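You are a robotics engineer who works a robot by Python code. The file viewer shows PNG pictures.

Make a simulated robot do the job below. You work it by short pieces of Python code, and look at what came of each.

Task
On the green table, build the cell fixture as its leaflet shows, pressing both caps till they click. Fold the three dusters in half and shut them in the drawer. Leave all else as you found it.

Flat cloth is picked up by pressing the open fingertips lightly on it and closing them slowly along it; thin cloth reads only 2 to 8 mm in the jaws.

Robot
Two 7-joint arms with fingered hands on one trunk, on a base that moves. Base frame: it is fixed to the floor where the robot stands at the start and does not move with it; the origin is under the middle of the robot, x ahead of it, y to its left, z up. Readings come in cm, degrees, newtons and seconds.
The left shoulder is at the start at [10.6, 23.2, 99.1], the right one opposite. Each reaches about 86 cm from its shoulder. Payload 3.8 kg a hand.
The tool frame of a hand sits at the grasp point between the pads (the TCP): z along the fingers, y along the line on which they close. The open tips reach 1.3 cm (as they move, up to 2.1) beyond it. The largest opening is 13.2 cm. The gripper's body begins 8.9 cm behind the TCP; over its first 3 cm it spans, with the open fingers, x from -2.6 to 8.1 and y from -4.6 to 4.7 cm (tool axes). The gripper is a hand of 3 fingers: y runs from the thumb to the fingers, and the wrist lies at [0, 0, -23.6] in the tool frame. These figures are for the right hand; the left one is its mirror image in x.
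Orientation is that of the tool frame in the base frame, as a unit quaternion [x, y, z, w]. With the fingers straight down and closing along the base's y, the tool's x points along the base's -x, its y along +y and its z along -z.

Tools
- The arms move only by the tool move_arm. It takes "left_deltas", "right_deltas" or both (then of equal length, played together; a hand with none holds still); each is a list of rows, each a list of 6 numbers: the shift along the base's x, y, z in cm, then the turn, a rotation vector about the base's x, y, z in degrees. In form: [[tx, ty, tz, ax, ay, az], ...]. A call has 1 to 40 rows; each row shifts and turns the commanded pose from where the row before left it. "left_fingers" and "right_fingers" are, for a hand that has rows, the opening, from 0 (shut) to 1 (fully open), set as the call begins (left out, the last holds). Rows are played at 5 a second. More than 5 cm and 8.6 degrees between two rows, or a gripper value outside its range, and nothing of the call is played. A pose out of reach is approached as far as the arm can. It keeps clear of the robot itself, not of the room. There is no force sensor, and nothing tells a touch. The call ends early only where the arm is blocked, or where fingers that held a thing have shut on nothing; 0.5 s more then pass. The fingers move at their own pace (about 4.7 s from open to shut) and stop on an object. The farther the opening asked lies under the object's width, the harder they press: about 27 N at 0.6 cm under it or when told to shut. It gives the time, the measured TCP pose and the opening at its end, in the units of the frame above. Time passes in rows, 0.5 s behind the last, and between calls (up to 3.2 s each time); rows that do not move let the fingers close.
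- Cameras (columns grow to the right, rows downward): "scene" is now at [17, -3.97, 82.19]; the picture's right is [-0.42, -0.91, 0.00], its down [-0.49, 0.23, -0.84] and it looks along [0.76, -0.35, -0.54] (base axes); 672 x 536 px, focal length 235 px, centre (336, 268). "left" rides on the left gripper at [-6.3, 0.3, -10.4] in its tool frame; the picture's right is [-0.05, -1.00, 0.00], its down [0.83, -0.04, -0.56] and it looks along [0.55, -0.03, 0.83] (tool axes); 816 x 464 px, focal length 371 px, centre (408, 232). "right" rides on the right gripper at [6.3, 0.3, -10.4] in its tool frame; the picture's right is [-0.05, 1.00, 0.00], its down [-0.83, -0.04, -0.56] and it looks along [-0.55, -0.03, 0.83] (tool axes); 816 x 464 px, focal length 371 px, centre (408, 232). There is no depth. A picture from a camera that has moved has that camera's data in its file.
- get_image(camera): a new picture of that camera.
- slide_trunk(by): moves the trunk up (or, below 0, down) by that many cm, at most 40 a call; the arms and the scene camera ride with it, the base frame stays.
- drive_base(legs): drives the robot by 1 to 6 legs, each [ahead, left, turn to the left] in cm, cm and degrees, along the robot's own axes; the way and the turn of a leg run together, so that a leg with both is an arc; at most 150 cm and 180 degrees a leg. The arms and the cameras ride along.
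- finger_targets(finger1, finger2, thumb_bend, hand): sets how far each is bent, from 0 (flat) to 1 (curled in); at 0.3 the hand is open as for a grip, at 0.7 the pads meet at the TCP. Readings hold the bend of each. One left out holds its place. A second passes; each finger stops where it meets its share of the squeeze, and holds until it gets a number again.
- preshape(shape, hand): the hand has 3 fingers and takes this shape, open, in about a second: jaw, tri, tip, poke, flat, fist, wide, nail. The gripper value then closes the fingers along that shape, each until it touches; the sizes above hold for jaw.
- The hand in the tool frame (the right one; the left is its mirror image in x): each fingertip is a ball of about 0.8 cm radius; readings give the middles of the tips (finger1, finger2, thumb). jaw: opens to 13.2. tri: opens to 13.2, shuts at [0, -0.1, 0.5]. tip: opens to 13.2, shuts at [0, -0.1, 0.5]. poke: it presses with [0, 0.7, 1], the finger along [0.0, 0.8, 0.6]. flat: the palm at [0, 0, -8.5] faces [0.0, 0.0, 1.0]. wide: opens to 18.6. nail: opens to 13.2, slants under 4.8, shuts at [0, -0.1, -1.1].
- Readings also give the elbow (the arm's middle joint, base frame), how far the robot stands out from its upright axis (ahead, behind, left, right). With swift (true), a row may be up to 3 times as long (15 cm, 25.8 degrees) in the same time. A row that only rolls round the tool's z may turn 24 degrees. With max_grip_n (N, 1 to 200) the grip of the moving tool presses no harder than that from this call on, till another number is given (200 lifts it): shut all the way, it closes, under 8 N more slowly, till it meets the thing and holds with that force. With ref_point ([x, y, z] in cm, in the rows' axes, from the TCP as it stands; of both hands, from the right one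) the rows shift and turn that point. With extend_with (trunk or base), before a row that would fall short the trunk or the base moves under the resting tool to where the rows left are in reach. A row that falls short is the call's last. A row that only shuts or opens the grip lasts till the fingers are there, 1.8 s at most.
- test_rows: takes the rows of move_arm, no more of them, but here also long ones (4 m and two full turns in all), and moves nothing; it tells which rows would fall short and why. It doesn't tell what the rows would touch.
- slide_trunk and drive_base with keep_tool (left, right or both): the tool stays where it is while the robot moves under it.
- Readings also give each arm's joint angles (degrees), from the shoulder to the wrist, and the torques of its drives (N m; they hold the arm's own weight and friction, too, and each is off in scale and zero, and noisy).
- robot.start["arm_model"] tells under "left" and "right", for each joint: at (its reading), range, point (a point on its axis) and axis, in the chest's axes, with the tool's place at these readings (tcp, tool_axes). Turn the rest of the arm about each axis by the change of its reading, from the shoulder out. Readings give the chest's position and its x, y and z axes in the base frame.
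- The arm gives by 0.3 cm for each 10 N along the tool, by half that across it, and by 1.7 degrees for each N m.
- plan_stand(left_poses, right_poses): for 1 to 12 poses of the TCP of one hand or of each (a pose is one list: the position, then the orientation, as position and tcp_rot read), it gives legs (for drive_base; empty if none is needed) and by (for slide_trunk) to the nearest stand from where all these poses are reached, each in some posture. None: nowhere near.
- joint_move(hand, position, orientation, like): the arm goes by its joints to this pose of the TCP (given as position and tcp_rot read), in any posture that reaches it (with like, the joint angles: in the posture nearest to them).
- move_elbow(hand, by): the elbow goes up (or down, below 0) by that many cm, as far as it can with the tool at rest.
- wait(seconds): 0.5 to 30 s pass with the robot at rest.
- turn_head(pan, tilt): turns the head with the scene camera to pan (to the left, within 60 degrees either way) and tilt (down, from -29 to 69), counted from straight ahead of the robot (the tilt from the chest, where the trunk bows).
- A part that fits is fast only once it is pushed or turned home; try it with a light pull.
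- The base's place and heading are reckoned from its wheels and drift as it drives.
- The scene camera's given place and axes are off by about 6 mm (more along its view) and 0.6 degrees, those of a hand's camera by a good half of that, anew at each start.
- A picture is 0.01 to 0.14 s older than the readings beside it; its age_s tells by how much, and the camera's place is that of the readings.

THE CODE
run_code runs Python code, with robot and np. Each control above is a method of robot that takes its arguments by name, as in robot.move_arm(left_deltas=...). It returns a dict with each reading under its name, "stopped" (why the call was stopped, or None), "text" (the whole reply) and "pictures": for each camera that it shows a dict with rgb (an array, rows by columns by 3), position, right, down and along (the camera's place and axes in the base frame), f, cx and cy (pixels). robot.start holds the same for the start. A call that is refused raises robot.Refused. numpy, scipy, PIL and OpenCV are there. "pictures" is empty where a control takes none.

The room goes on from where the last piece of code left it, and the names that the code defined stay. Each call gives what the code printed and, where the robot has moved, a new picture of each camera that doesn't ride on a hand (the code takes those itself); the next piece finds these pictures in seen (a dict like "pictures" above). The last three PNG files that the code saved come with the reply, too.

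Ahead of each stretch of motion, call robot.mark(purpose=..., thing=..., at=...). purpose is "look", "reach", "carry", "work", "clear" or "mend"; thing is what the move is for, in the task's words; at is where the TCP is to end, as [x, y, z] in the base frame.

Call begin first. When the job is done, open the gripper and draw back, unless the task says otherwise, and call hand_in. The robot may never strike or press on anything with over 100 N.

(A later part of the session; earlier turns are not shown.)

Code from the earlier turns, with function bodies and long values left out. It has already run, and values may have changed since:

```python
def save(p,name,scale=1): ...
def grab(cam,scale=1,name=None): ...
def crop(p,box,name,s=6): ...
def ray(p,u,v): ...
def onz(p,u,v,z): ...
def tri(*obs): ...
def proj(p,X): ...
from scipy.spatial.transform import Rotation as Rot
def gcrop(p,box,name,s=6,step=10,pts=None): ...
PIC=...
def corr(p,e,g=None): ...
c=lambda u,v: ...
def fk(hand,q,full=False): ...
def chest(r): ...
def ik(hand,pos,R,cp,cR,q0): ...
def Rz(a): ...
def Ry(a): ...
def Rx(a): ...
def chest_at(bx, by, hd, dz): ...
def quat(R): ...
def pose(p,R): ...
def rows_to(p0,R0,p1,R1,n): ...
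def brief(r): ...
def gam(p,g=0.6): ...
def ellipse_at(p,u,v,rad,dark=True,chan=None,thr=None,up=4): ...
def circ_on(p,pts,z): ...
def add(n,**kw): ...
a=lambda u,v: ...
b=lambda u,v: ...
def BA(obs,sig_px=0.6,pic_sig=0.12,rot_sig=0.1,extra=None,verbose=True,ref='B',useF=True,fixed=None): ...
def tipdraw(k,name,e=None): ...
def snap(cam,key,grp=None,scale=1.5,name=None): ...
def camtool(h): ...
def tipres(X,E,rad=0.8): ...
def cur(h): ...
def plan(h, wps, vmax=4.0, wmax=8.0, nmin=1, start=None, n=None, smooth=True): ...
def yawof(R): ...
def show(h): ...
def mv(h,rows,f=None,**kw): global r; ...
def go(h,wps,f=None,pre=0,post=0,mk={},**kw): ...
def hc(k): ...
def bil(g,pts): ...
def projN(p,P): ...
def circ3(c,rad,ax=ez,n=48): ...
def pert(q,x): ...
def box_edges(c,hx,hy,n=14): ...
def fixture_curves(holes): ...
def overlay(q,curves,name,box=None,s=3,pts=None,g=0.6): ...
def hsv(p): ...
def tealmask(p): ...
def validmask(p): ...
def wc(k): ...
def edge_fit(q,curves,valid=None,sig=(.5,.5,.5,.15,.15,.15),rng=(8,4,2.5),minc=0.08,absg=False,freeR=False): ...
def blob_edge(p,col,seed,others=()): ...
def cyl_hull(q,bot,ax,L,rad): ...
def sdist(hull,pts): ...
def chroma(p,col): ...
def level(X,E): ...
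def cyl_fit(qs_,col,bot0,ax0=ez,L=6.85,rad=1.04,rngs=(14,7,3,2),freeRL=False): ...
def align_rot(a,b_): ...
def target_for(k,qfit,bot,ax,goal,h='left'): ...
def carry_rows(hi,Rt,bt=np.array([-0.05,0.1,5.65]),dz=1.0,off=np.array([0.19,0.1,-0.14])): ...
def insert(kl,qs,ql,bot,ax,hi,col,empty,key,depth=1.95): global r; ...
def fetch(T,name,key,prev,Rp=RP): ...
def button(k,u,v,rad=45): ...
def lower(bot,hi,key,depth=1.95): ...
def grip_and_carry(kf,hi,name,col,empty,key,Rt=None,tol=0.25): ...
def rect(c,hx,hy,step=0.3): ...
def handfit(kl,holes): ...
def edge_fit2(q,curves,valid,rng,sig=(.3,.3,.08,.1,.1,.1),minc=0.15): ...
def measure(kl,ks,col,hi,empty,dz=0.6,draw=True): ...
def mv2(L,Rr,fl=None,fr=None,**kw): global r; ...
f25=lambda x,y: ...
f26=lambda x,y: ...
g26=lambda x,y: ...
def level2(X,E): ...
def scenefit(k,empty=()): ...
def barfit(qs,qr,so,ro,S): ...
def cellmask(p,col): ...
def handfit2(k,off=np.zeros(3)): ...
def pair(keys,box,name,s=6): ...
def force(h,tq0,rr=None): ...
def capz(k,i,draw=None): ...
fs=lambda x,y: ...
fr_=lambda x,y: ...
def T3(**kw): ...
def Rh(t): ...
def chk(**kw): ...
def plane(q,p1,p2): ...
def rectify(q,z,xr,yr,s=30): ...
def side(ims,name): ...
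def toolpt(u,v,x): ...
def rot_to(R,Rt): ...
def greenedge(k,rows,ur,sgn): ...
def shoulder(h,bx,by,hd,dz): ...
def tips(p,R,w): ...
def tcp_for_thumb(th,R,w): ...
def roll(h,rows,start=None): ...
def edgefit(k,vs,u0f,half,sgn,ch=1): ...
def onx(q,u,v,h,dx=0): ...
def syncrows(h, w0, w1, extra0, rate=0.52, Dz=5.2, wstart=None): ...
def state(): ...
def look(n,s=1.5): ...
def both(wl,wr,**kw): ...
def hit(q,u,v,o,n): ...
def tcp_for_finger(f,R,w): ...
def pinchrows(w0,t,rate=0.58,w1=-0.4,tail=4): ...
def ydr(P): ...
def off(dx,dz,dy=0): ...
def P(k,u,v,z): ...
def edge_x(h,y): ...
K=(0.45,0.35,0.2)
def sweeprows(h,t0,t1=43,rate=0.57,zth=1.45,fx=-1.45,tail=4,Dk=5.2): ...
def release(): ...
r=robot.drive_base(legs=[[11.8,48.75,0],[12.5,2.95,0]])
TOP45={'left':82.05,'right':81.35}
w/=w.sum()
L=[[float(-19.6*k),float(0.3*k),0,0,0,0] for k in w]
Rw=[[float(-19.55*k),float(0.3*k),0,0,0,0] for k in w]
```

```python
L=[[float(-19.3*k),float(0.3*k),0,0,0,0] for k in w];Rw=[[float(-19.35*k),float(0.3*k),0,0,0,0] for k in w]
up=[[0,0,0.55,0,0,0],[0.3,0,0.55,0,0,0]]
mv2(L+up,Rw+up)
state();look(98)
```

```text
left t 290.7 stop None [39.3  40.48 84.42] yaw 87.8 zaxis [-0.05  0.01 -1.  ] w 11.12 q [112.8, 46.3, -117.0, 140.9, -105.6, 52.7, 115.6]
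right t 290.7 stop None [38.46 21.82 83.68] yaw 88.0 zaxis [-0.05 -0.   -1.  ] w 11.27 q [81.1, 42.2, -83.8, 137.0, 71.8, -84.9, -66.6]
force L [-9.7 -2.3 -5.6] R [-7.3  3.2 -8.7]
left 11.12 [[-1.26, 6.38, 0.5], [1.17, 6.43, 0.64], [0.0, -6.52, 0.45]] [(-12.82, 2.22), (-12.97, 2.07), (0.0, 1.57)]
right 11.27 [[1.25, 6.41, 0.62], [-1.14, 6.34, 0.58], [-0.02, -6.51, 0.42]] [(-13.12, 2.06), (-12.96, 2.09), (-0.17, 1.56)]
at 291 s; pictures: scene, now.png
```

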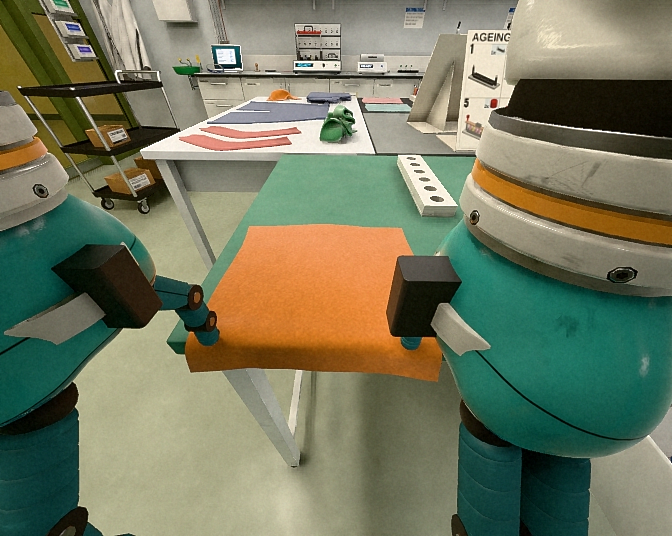

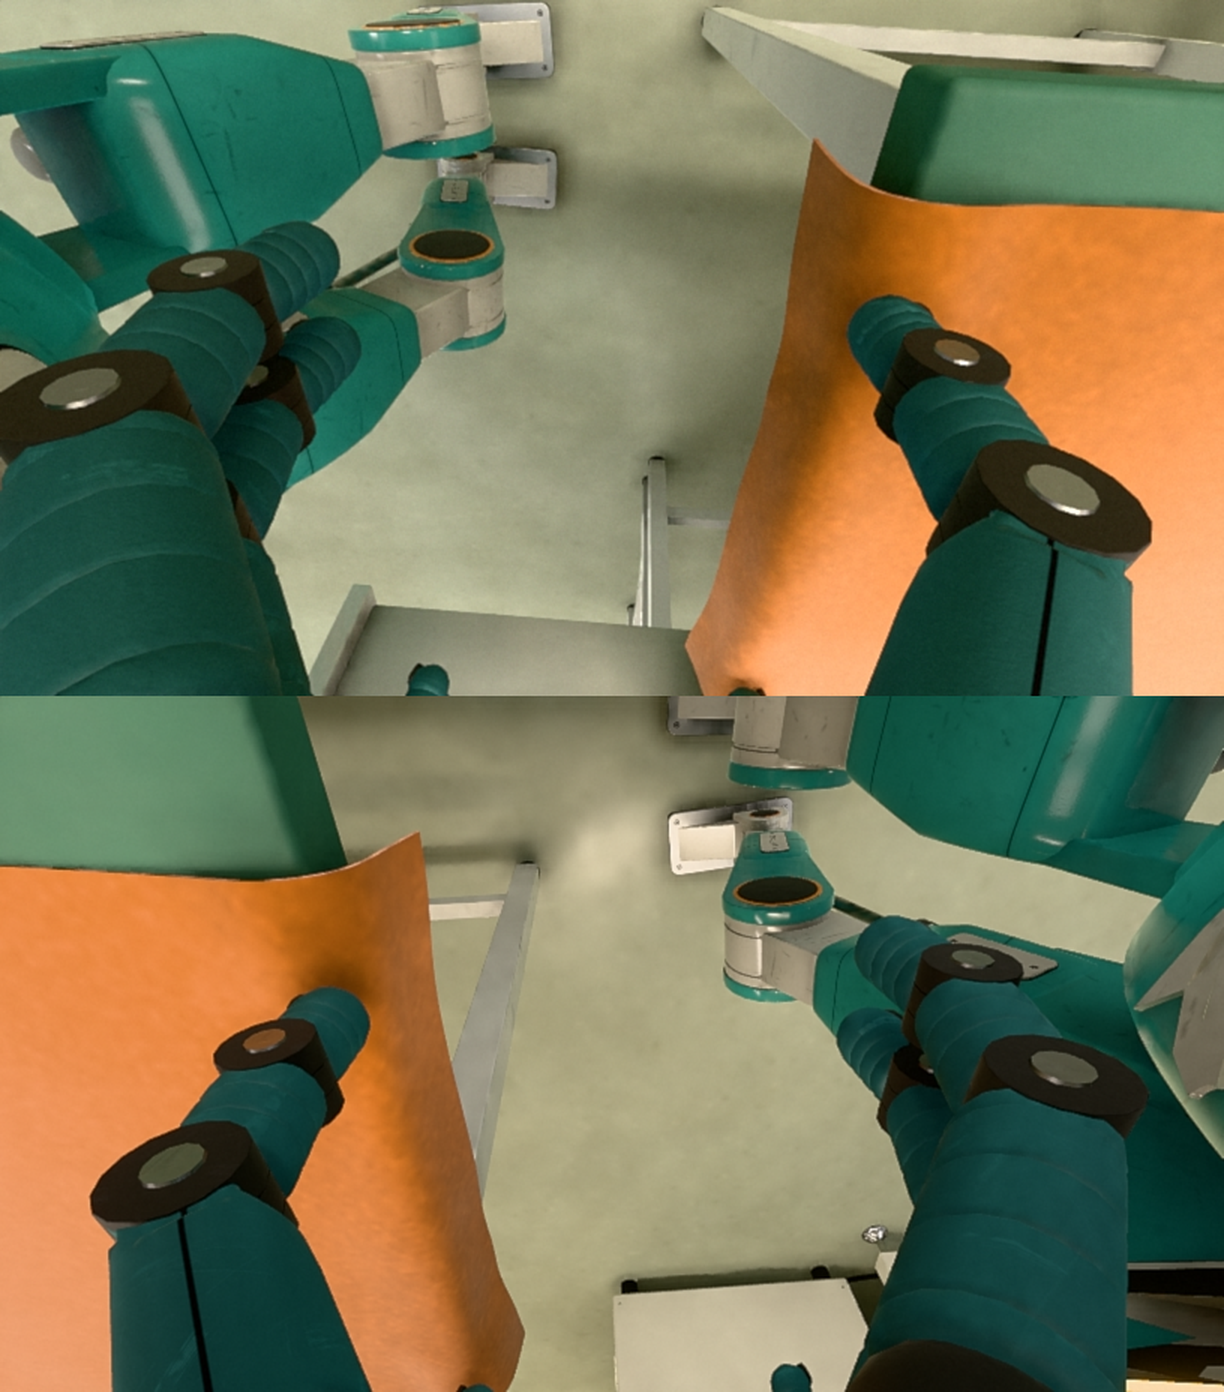

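```python
snap('scene','s98',scale=0);gcrop(PIC['s98'],(170,320,460,400),'c1.png',5,10)
S=wc('s98')
print('L',tri((S,190,372),(wc('l98'),*a(815,139))),'R',tri((S,438,381),(wc('r98'),*a(419,832-696))))
print('L2',tri((hc('l98'),*a(815,139)),(hc('r98'),*a(524,1333-696))),'R2',tri((hc('l98'),*a(686,645)),(hc('r98'),*a(419,832-696))))
robot.mark(purpose='reach',thing='orange duster',at=[43.8,21.7,82.8])
r=robot.drive_base(legs=[[-12.5,0,0]],keep_tool='both');show('left');show('right');print(r['robot x, y, heading'],r['stopped'])
tqL=np.array(r['left_joint torques']);tqR=np.array(r['right_joint torques'])
state();look(99)
```

```text
L (array([44.6 , 43.46, 78.71]), array([0.02, 0.02])) R (array([43.03, 18.54, 78.89]), array([0.13, 0.13]))
L2 (array([44.47, 43.37, 78.45]), array([0.01, 0.01])) R2 (array([43.  , 18.38, 78.6 ]), array([0.01, 0.01]))
left t 294.2 stop None [38.96 40.51 84.47] yaw 87.9 zaxis [-0.06  0.   -1.  ] w 11.12 q [112.7, 48.6, -115.8, 117.7, -85.5, 51.6, 83.3]
right t 294.2 stop None [38.18 21.88 83.65] yaw 88.0 zaxis [-0.05 -0.   -1.  ] w 11.27 q [83.7, 44.6, -80.2, 114.8, 79.9, -81.3, -90.8]
[2.32, 29.4, -1.1] None
force L [0. 0. 0.] R [0. 0. 0.]
left 11.12 [[-1.26, 6.38, 0.5], [1.17, 6.43, 0.64], [0.0, -6.52, 0.45]] [(-13.17, 2.28), (-13.32, 2.14), (-0.34, 1.6)]
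right 11.27 [[1.25, 6.41, 0.62], [-1.14, 6.34, 0.58], [-0.02, -6.51, 0.42]] [(-13.4, 2.02), (-13.24, 2.05), (-0.45, 1.54)]
at 294 s; pictures: scene, c1.png, now.png
```

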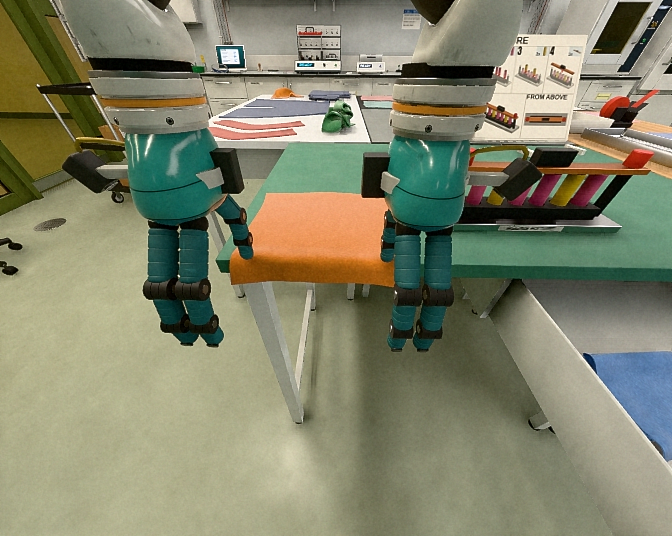

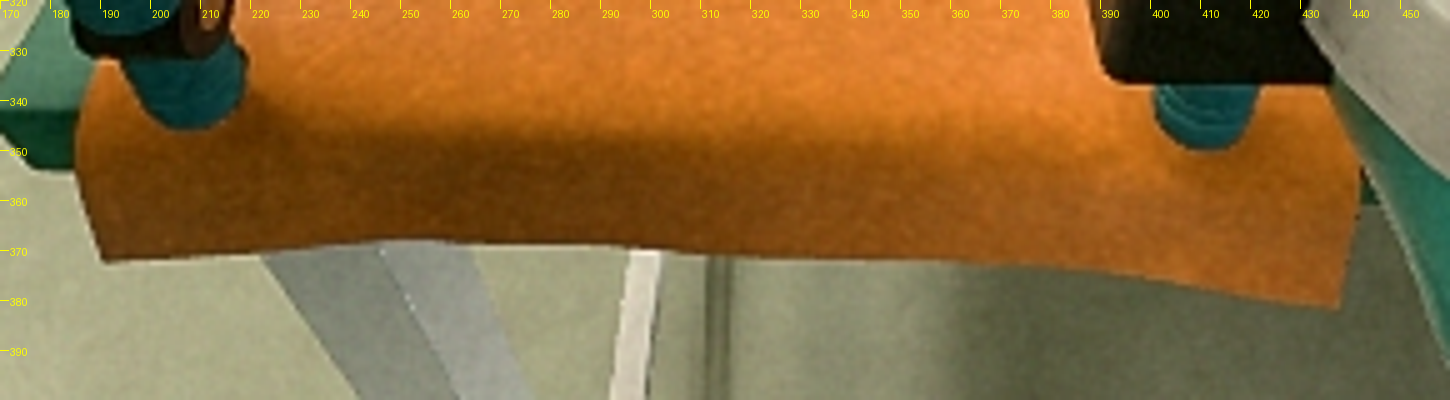

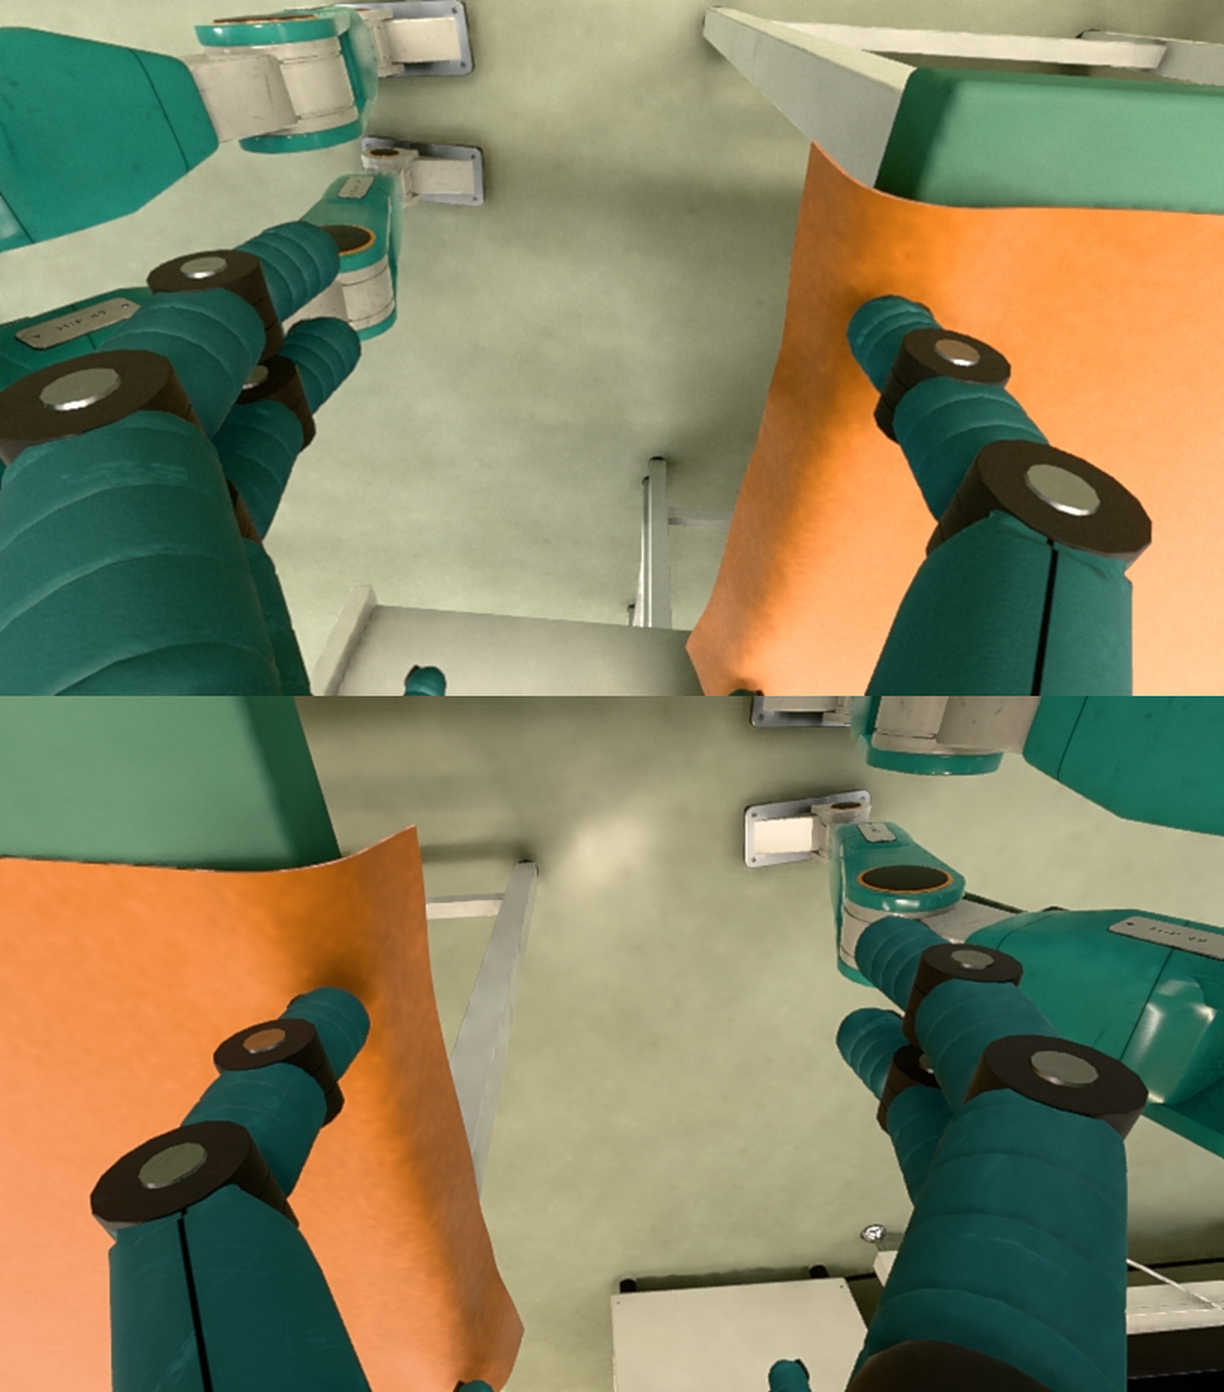

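```python
print('L edge',[P('l99',u,v,82.05) for u,v in [(948,95),(922,195)]],'bottom',[P('l99',u,v,79.55) for u,v in [(903,80),(874,182)]])
print('R edge',[P('r99',u,v,81.35) for u,v in [(236,710),(292,855)]],'bottom',[P('r99',u,v,78.85) for u,v in [(292,710),(338,850)]])
print('before: L',[P('l98',u,v,79.55) for u,v in [(901,80),(872,182)]],'R',[P('r98',u,v,78.85) for u,v in [(298,710),(345,858)]])
print(edge_x('left',44.5),edge_x('right',17))
print('L2',tri((hc('l99'),*a(812,141)),(hc('r99'),*a(524,1329-696))),'R2',tri((hc('l99'),*a(686,645)),(hc('r99'),*a(415,825-696))))
```

```text
L edge [array([45.55, 45.03, 82.05]), array([45.66, 43.01, 82.05])] bottom [array([45.61, 44.97, 79.55]), array([45.57, 42.55, 79.55])]
R edge [array([44.82, 15.35, 81.35]), array([44.84, 18.13, 81.35])] bottom [array([44.82, 15.46, 78.85]), array([44.87, 18.66, 78.85])]
before: L [array([45.9 , 44.98, 79.55]), array([45.85, 42.56, 79.55])] R [array([44.94, 15.39, 78.85]), array([45.04, 18.79, 78.85])]
45.926660000000005 44.926044000000005
L2 (array([44.12, 43.26, 78.27]), array([0.01, 0.01])) R2 (array([42.74, 18.27, 78.63]), array([0.03, 0.03]))
at 294 s; pictures: none, as the robot has not moved
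```

```python
EDGE={'left':lambda y:45.6+(y-44)*0.0366,'right':lambda y:44.83+(y-17)*0.0366}
robot.mark(purpose='work',thing='orange duster',at=[40.9,21.8,82.0])
def thumbrows(h,seq):
    p,R=cur(h);w0=r[h+'_grip_width'];y=tips(p,R,w0)[0][1];poses=[(p,R)]
    for x,z,t in seq: poses.append((tcp_for_thumb([edge_x(h,y)+x,y,TOP45[h]+z],Rh(t),w0),Rh(t)))
    return [list(map(float,np.r_[B[0]-A[0],np.degrees(Rot.from_matrix(B[1]@A[1].T).as_rotvec())])) for A,B in zip(poses,poses[1:])]
def nudge(d): return [(0.4,1.5,1),(0.75,1.15,5),(0.8,0.6,8),(0.8+0.2*d,0.6,8),(0.8+0.5*d,0.6,8),(0.8+0.8*d,0.6,8),(0.8+d,0.6,8),(0.8+d,0.6,8),(0.7+d,1.2,9),(0.6+d,1.7,11)]
mv2(thumbrows('left',nudge(1.8)),thumbrows('right',nudge(1.3)))
state();look(100);snap('scene','s100',scale=0);gcrop(PIC['s100'],(200,220,460,310),'c1.png',5,10)
```

```text
left t 296.7 stop None [41.55 40.44 82.93] yaw 87.9 zaxis [ 0.19 -0.01 -0.98] w 11.35 q [112.7, 47.0, -119.3, 123.2, -111.4, 50.1, 104.8]
right t 296.7 stop None [40.48 21.89 82.25] yaw 87.9 zaxis [ 0.19 -0.01 -0.98] w 11.39 q [83.1, 44.3, -83.9, 120.4, 62.2, -80.6, -81.6]
force L [-0.4 -0.6 -1.6] R [-0.5 -1.1  0.2]
left 11.35 [[-1.26, 6.38, 0.5], [1.17, 6.43, 0.64], [-0.02, -6.57, 0.39]] [(-10.03, -0.84), (-10.14, -0.99), (2.6, 1.76)]
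right 11.39 [[1.25, 6.41, 0.62], [-1.14, 6.34, 0.58], [0.0, -6.6, 0.43]] [(-10.75, -0.91), (-10.6, -0.85), (2.03, 1.71)]
at 297 s; pictures: scene, now.png, c1.png
```

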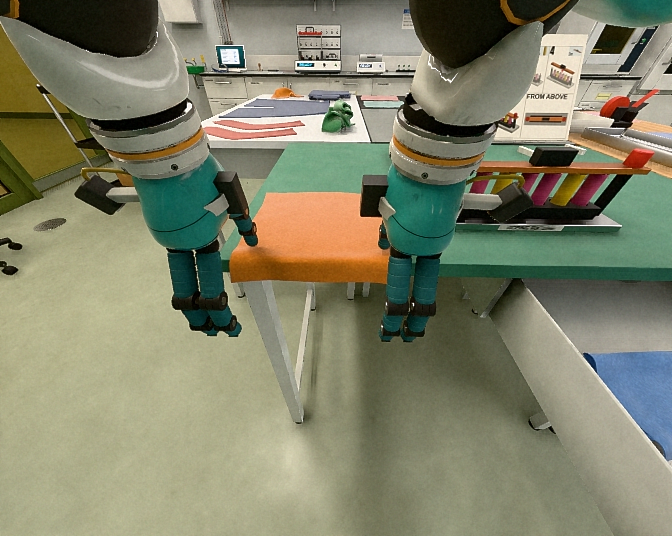

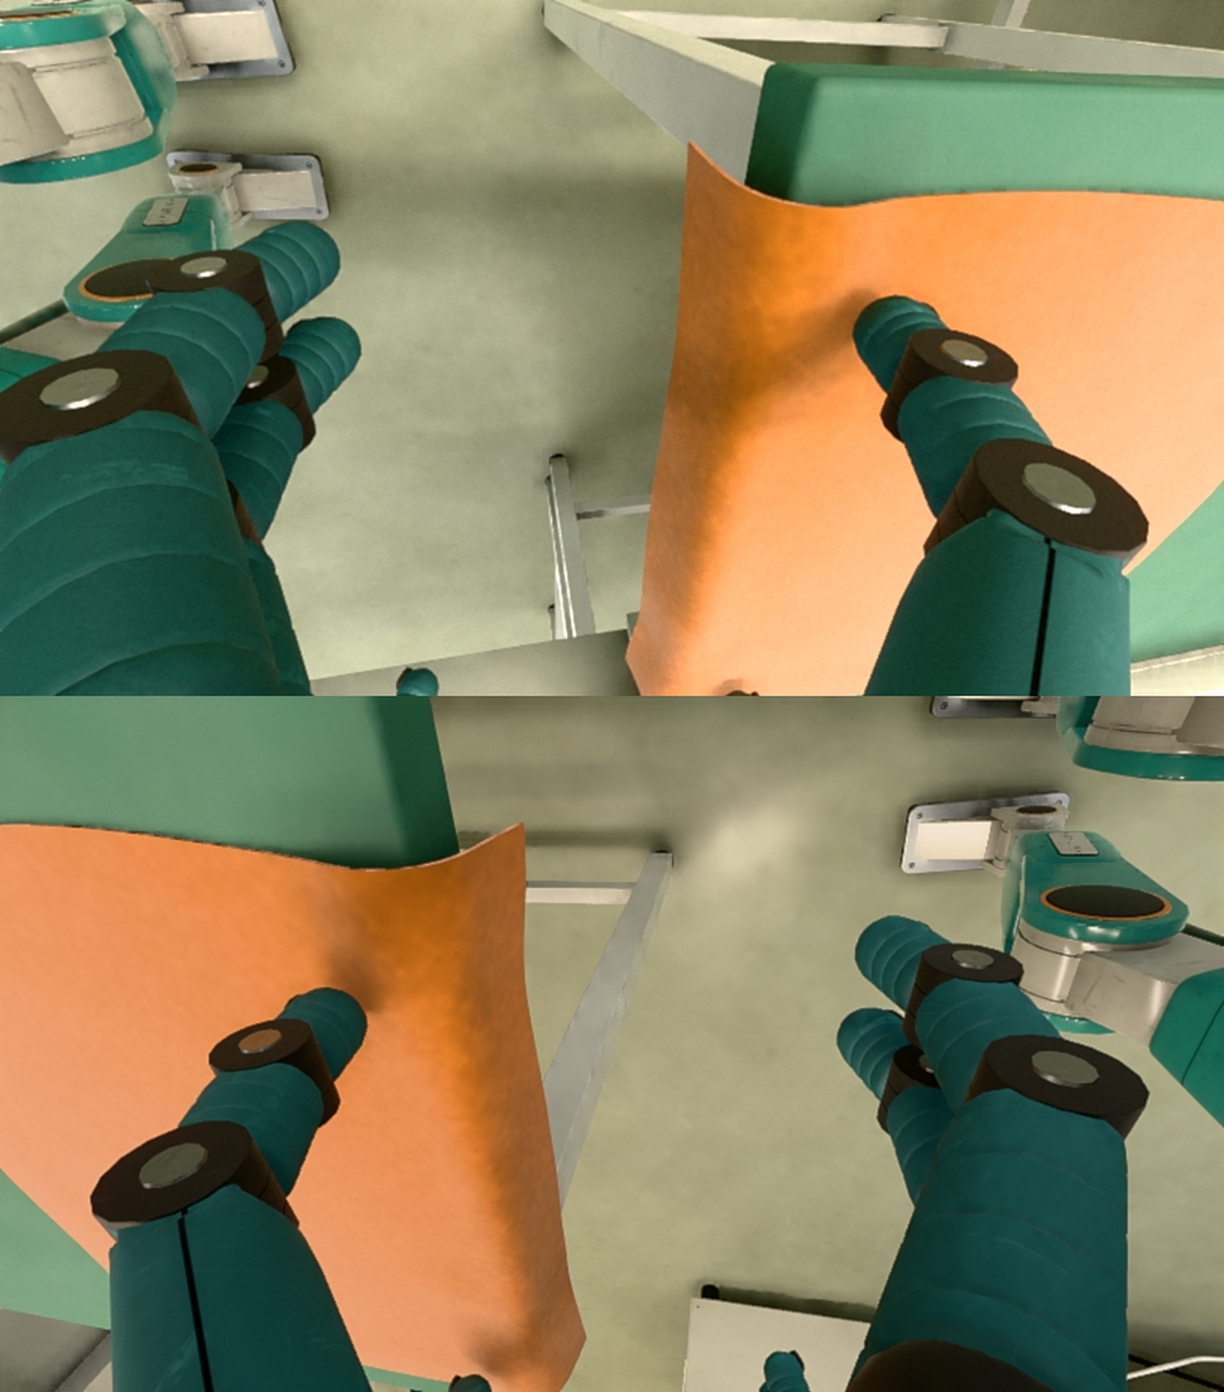

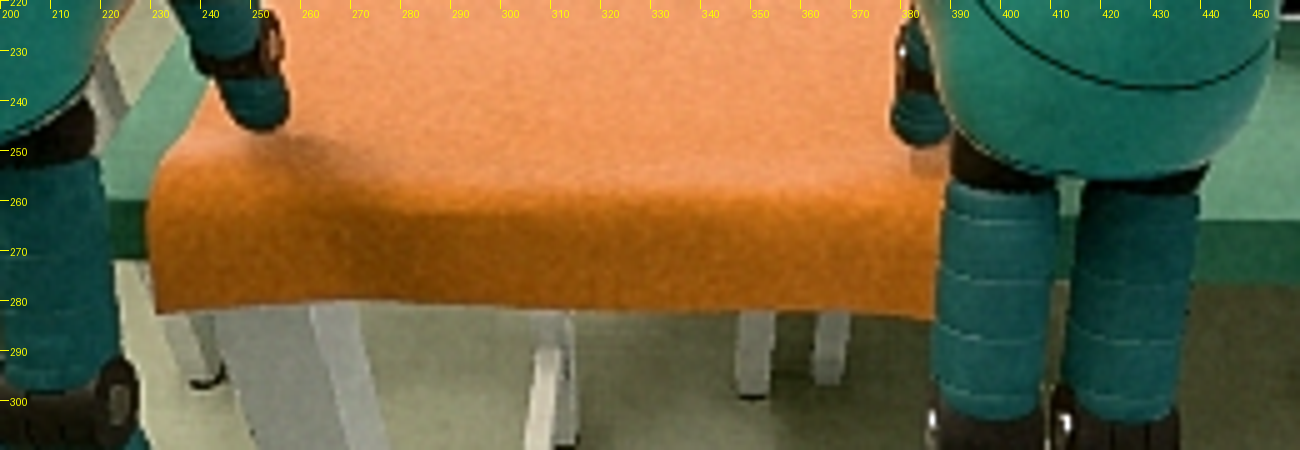

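```python
print('L2',tri((hc('l100'),*a(689,141)),(hc('r100'),*a(586,1338-696))),'R2',tri((hc('l100'),*a(626,657)),(hc('r100'),*a(524,822-696))))
print('L scene',tri((wc('s100'),231.3,282.5),(wc('l100'),*a(689,141))))
# hem curve: intersect hand-camera rays of the hem with the surface seen by the scene camera
S=wc('s100')
hemS=np.array([(231.3,282.5),(240,282),(250,281),(260,280.3),(275,280),(290,281),(310,282),(340,282),(360,282),(375,282.8),(386,284)])
def hempt(k,u,v):
    o,d=ray(wc(k),u,v);best=None
    for s in np.arange(8,40,0.02):
        Pp=o+d/np.linalg.norm(d)*s;uu,vv=proj(S,Pp)[:2];e=abs(vv-np.interp(uu,hemS[:,0],hemS[:,1]))
        if best is None or e<best[0]: best=(e,Pp)
    return best[1].round(2)
for u,v in [(689,141),(684,240),(678,330),(662,430)]: print('L',hempt('l100',*a(u,v)))
for u,v in [(524,822),(524,940),(530,1020),(545,1100)]: print('R',hempt('r100',*a(u,v-696)))
gcrop(PIC['l100'],(430,60,640,220),'c1.png',6,10);gcrop(PIC['r100'],(170,50,380,210),'c2.png',6,10)
```

```text
L2 (array([44.38, 43.38, 78.46]), array([0.05, 0.05])) R2 (array([43.24, 18.36, 78.5 ]), array([0.15, 0.15]))
L scene (array([44.55, 43.46, 78.68]), array([0.02, 0.02]))
L [44.52 43.49 78.74]
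L [44.54 40.93 78.94]
L [44.55 38.12 79.09]
L [44.33 34.07 79.  ]
R [42.51 18.22 80.1 ]
R [43.38 21.5  79.26]
R [43.63 24.06 79.35]
R [43.57 27.05 79.53]
at 297 s; pictures: c1.png, c2.png
```

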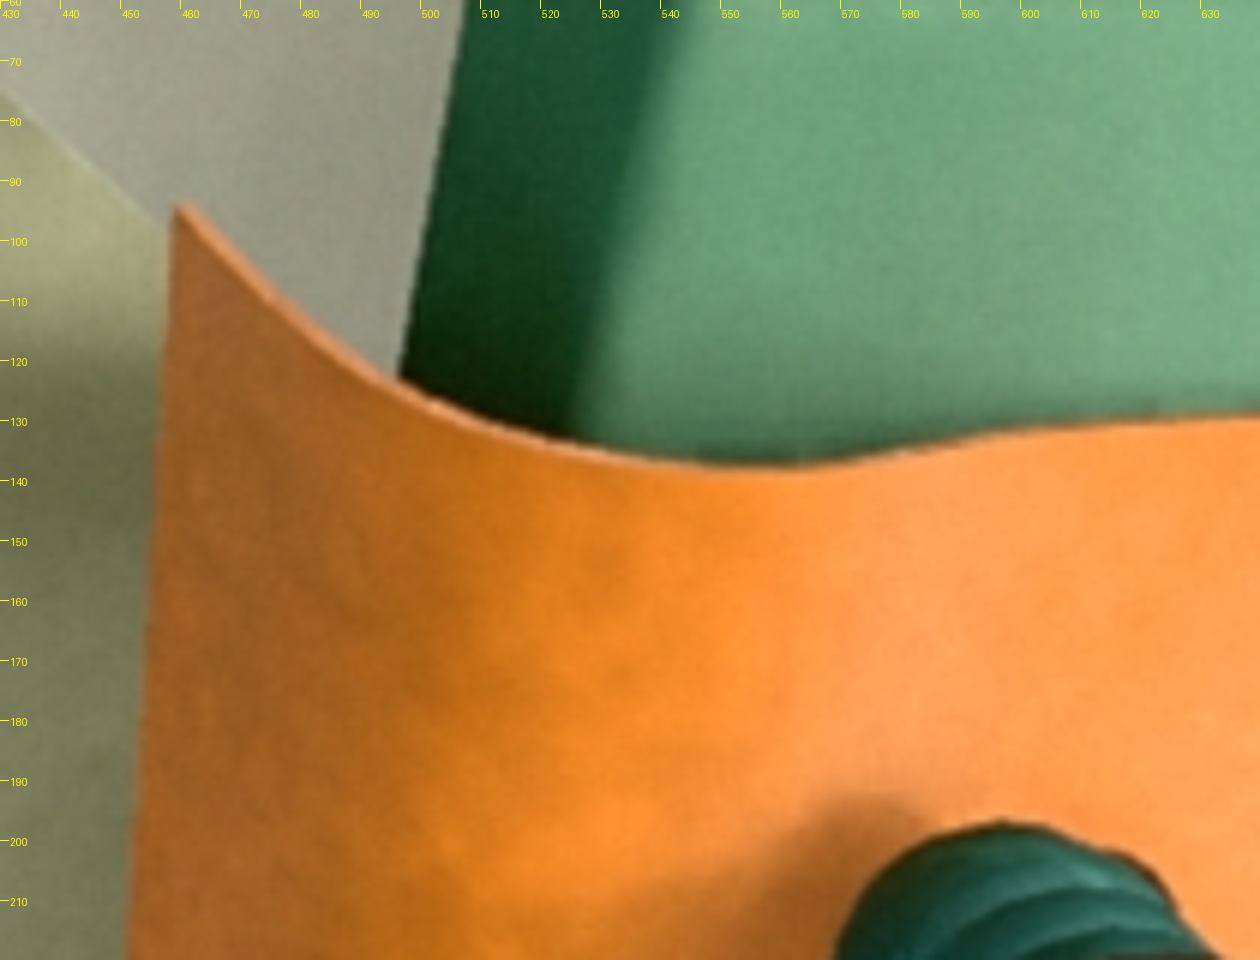

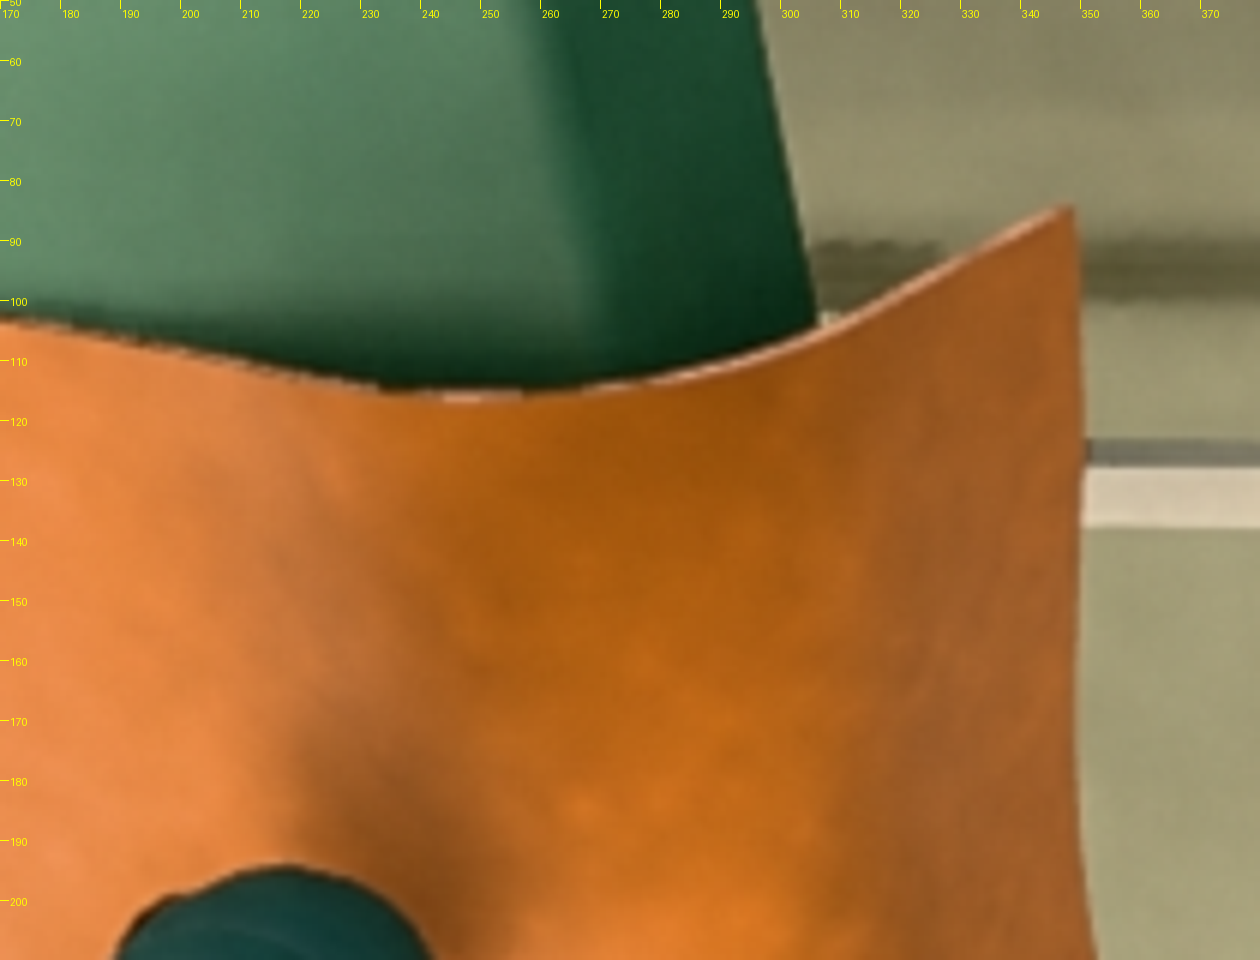

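```python
robot.mark(purpose='mend',thing='orange duster',at=[42.5,21.8,81.1])
def push(x0,d): return [(x0,1.1,12),(x0,0.5,13)]+[(x0+f*d,0.5,13) for f in (0.1,0.3,0.5,0.7,0.9,1.0)]
mv2(thumbrows('left',push(2.2,2.5)),thumbrows('right',push(1.9,2.1)))
state();look(101);snap('scene','s101',scale=0);gcrop(PIC['s101'],(200,210,460,300),'c1.png',5,10)
```

```text
left t 299.3 stop None [43.41 40.42 81.72] yaw 87.7 zaxis [ 0.24 -0.01 -0.97] w 11.23 q [110.7, 45.7, -119.8, 120.0, -115.2, 49.5, 105.5]
right t 299.3 stop None [42.3  21.96 81.12] yaw 87.9 zaxis [ 0.24 -0.01 -0.97] w 11.31 q [82.3, 43.2, -85.3, 117.6, 57.9, -79.3, -82.1]
force L [ 2.8 -0.2 -4.3] R [ 3.  -0.7 -8. ]
left 11.23 [[-1.26, 6.38, 0.5], [1.17, 6.43, 0.64], [0.1, -6.69, 0.45]] [(-8.08, -2.33), (-8.2, -2.48), (4.54, 0.82)]
right 11.31 [[1.25, 6.41, 0.62], [-1.14, 6.34, 0.58], [0.0, -6.6, 0.43]] [(-8.82, -2.38), (-8.68, -2.32), (3.79, 0.95)]
at 299 s; pictures: scene, now.png, c1.png
```

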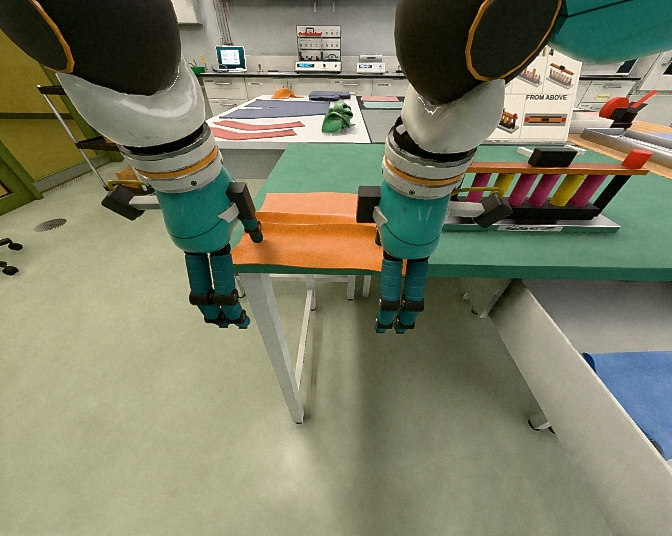

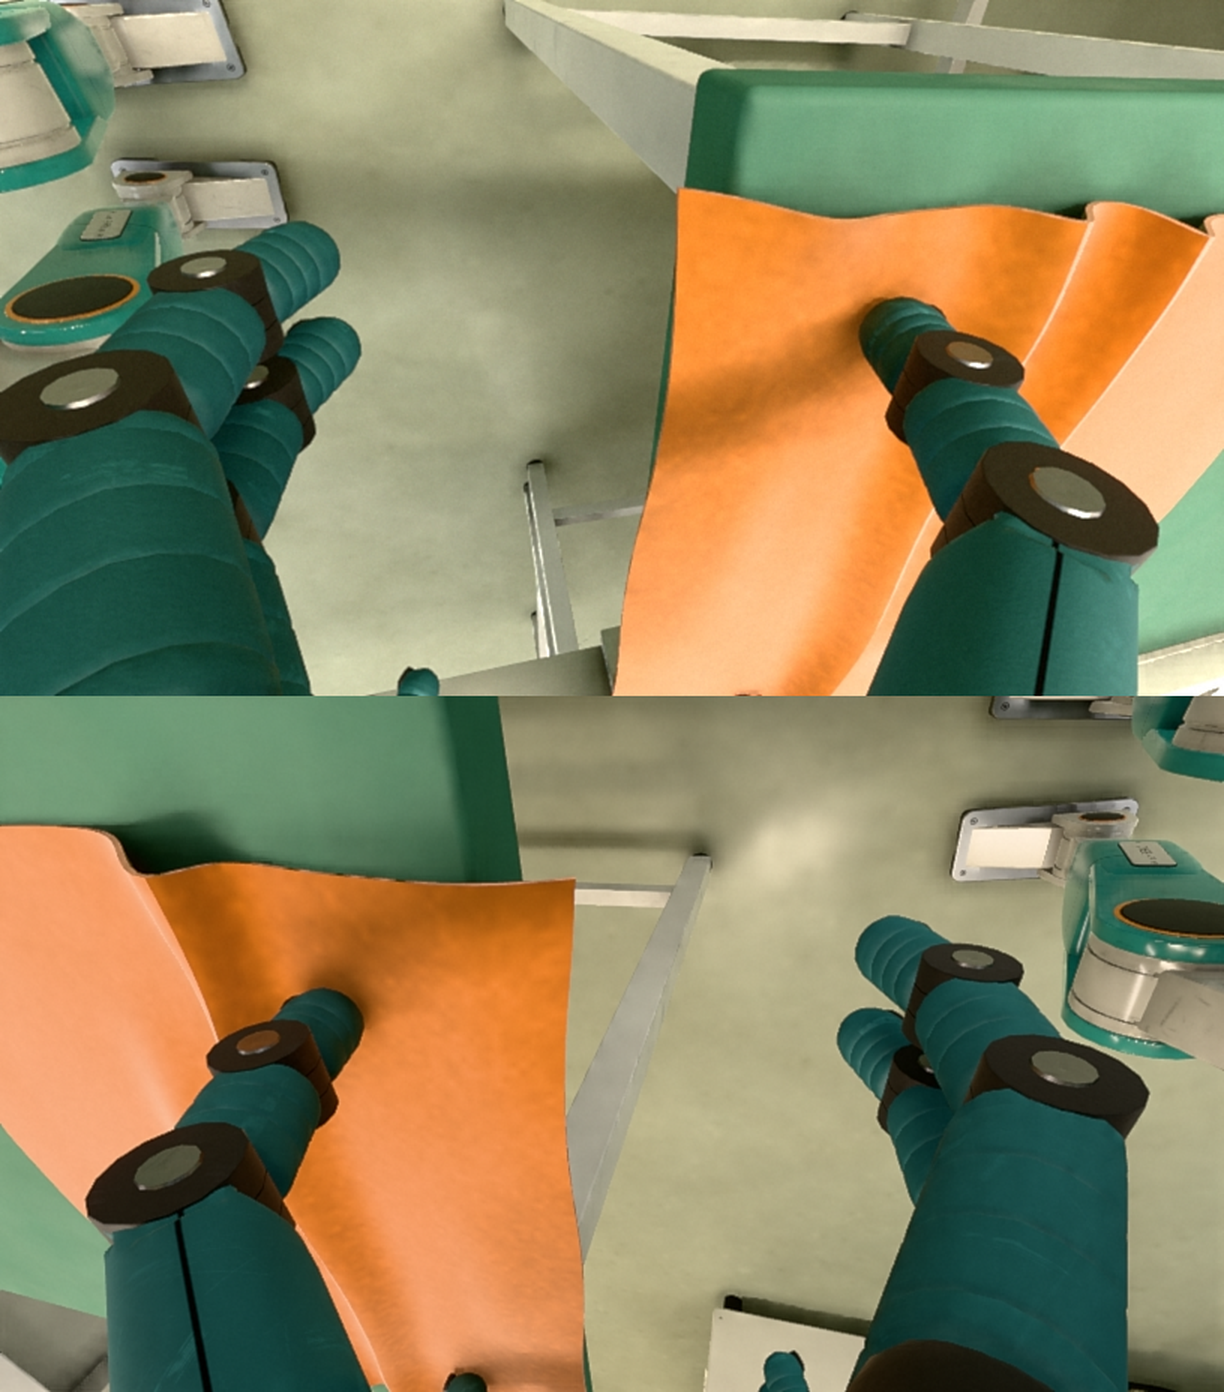

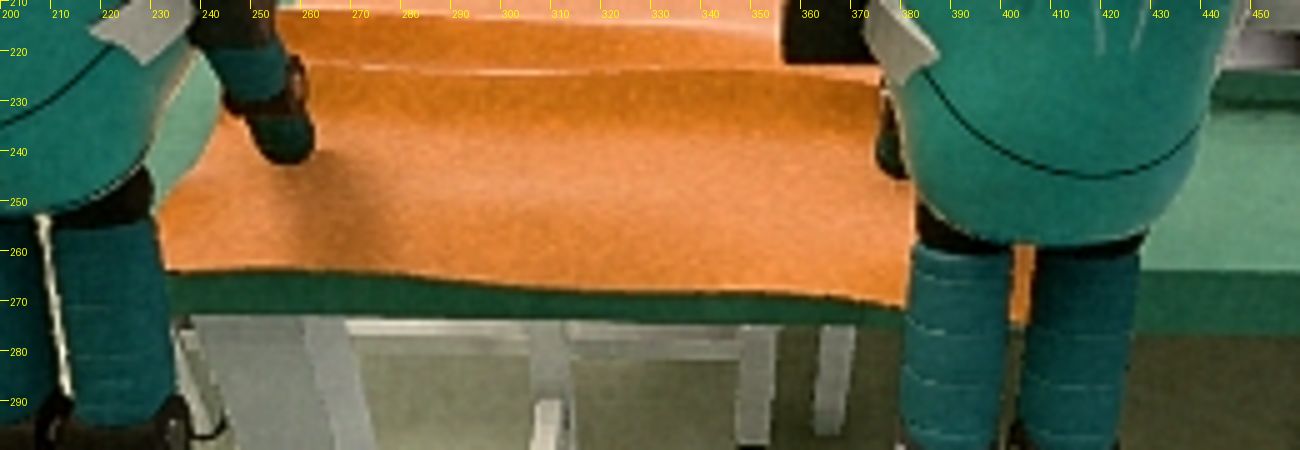

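```python
S=wc('s101')
hemS=np.array([(228,264.5),(234,264),(250,263.3),(270,263.7),(290,265.5),(310,267.5),(330,268),(350,268),(365,269),(380,271.5),(404,275.3)])
for u,v in [(679,188),(674,290),(666,400),(650,500)]: print('L',hempt('l101',*a(u,v)),P('l101',u,v,82.15))
for u,v in [(575,879),(568,990),(565,1080),(572,1180)]: print('R',hempt('r101',*a(u,v-696)),P('r101',u,v,81.3))
print('R corner',tri((hc('r101'),*a(575,879-696)),(wc('s101'),405.5,275.5)))
print(edge_x('left',40.3),edge_x('right',21.7))
```

```text
L [44.86 43.69 81.88] [44.59 43.72 82.15]
L [44.89 41.64 81.95] [44.65 41.66 82.15]
L [44.91 38.79 81.95] [44.67 38.83 82.15]
L [44.77 35.17 81.71] [44.44 35.52 82.15]
R [42.54 18.74 81.73] [42.68 18.66 81.3 ]
R [43.04 21.19 81.62] [43.15 21.1  81.3 ]
R [43.35 23.49 81.86] [43.56 23.61 81.3 ]
R [43.44 26.48 82.26] [43.85 27.19 81.3 ]
R corner (array([43.12, 19.06, 80.79]), array([0.33, 0.33]))
45.46458 45.00202
at 299 s; pictures: none, as the robot has not moved
```

```python
robot.mark(purpose='work',thing='orange duster',at=[41.8,21.8,81.2])
def rowsfrom(h,seq,start):
    w0=r[h+'_grip_width'];y=tips(*cur(h),w0)[0][1];poses=[(tcp_for_thumb([edge_x(h,y)+x,y,TOP45[h]+z],Rh(t),w0),Rh(t)) for x,z,t in [start]+seq]
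    return [list(map(float,np.r_[B[0]-A[0],np.degrees(Rot.from_matrix(B[1]@A[1].T).as_rotvec())])) for A,B in zip(poses,poses[1:])]
L=rowsfrom('left',[(4.3,0.6,14),(3.7,0.6,15),(3.2,0.6,16),(3.1,0.65,17),(3.1,1.2,18),(3.1,1.65,19)],(4.7,0.5,13))
Rw=rowsfrom('right',[(3.9,0.65,14),(3.7,0.7,15),(3.55,0.7,16),(3.5,0.75,17),(3.5,1.25,18),(3.4,1.7,19)],(4.0,0.5,13))
mv2(L,Rw)
state();look(102);snap('scene','s102',scale=0);gcrop(PIC['s102'],(200,210,460,300),'c1.png',5,10)
```

```text
left t 301.2 stop None [42.2  40.48 82.07] yaw 87.8 zaxis [ 0.33 -0.01 -0.95] w 11.19 q [109.5, 45.6, -119.8, 126.1, -126.8, 54.9, 116.6]
right t 301.2 stop None [42.06 21.93 81.37] yaw 88.0 zaxis [ 0.33 -0.02 -0.94] w 11.31 q [81.8, 42.8, -87.1, 121.3, 50.9, -81.6, -77.1]
force L [-1.5  0.4 -0.2] R [-1.9 -1.9  1.6]
left 11.19 [[-1.26, 6.38, 0.5], [1.17, 6.43, 0.64], [-0.01, -6.43, 0.53]] [(-9.09, -2.52), (-9.18, -2.68), (2.98, 1.61)]
right 11.31 [[1.25, 6.41, 0.62], [-1.14, 6.34, 0.58], [0.0, -6.5, 0.42]] [(-8.85, -2.65), (-8.71, -2.6), (3.33, 1.74)]
at 301 s; pictures: scene, now.png, c1.png
```

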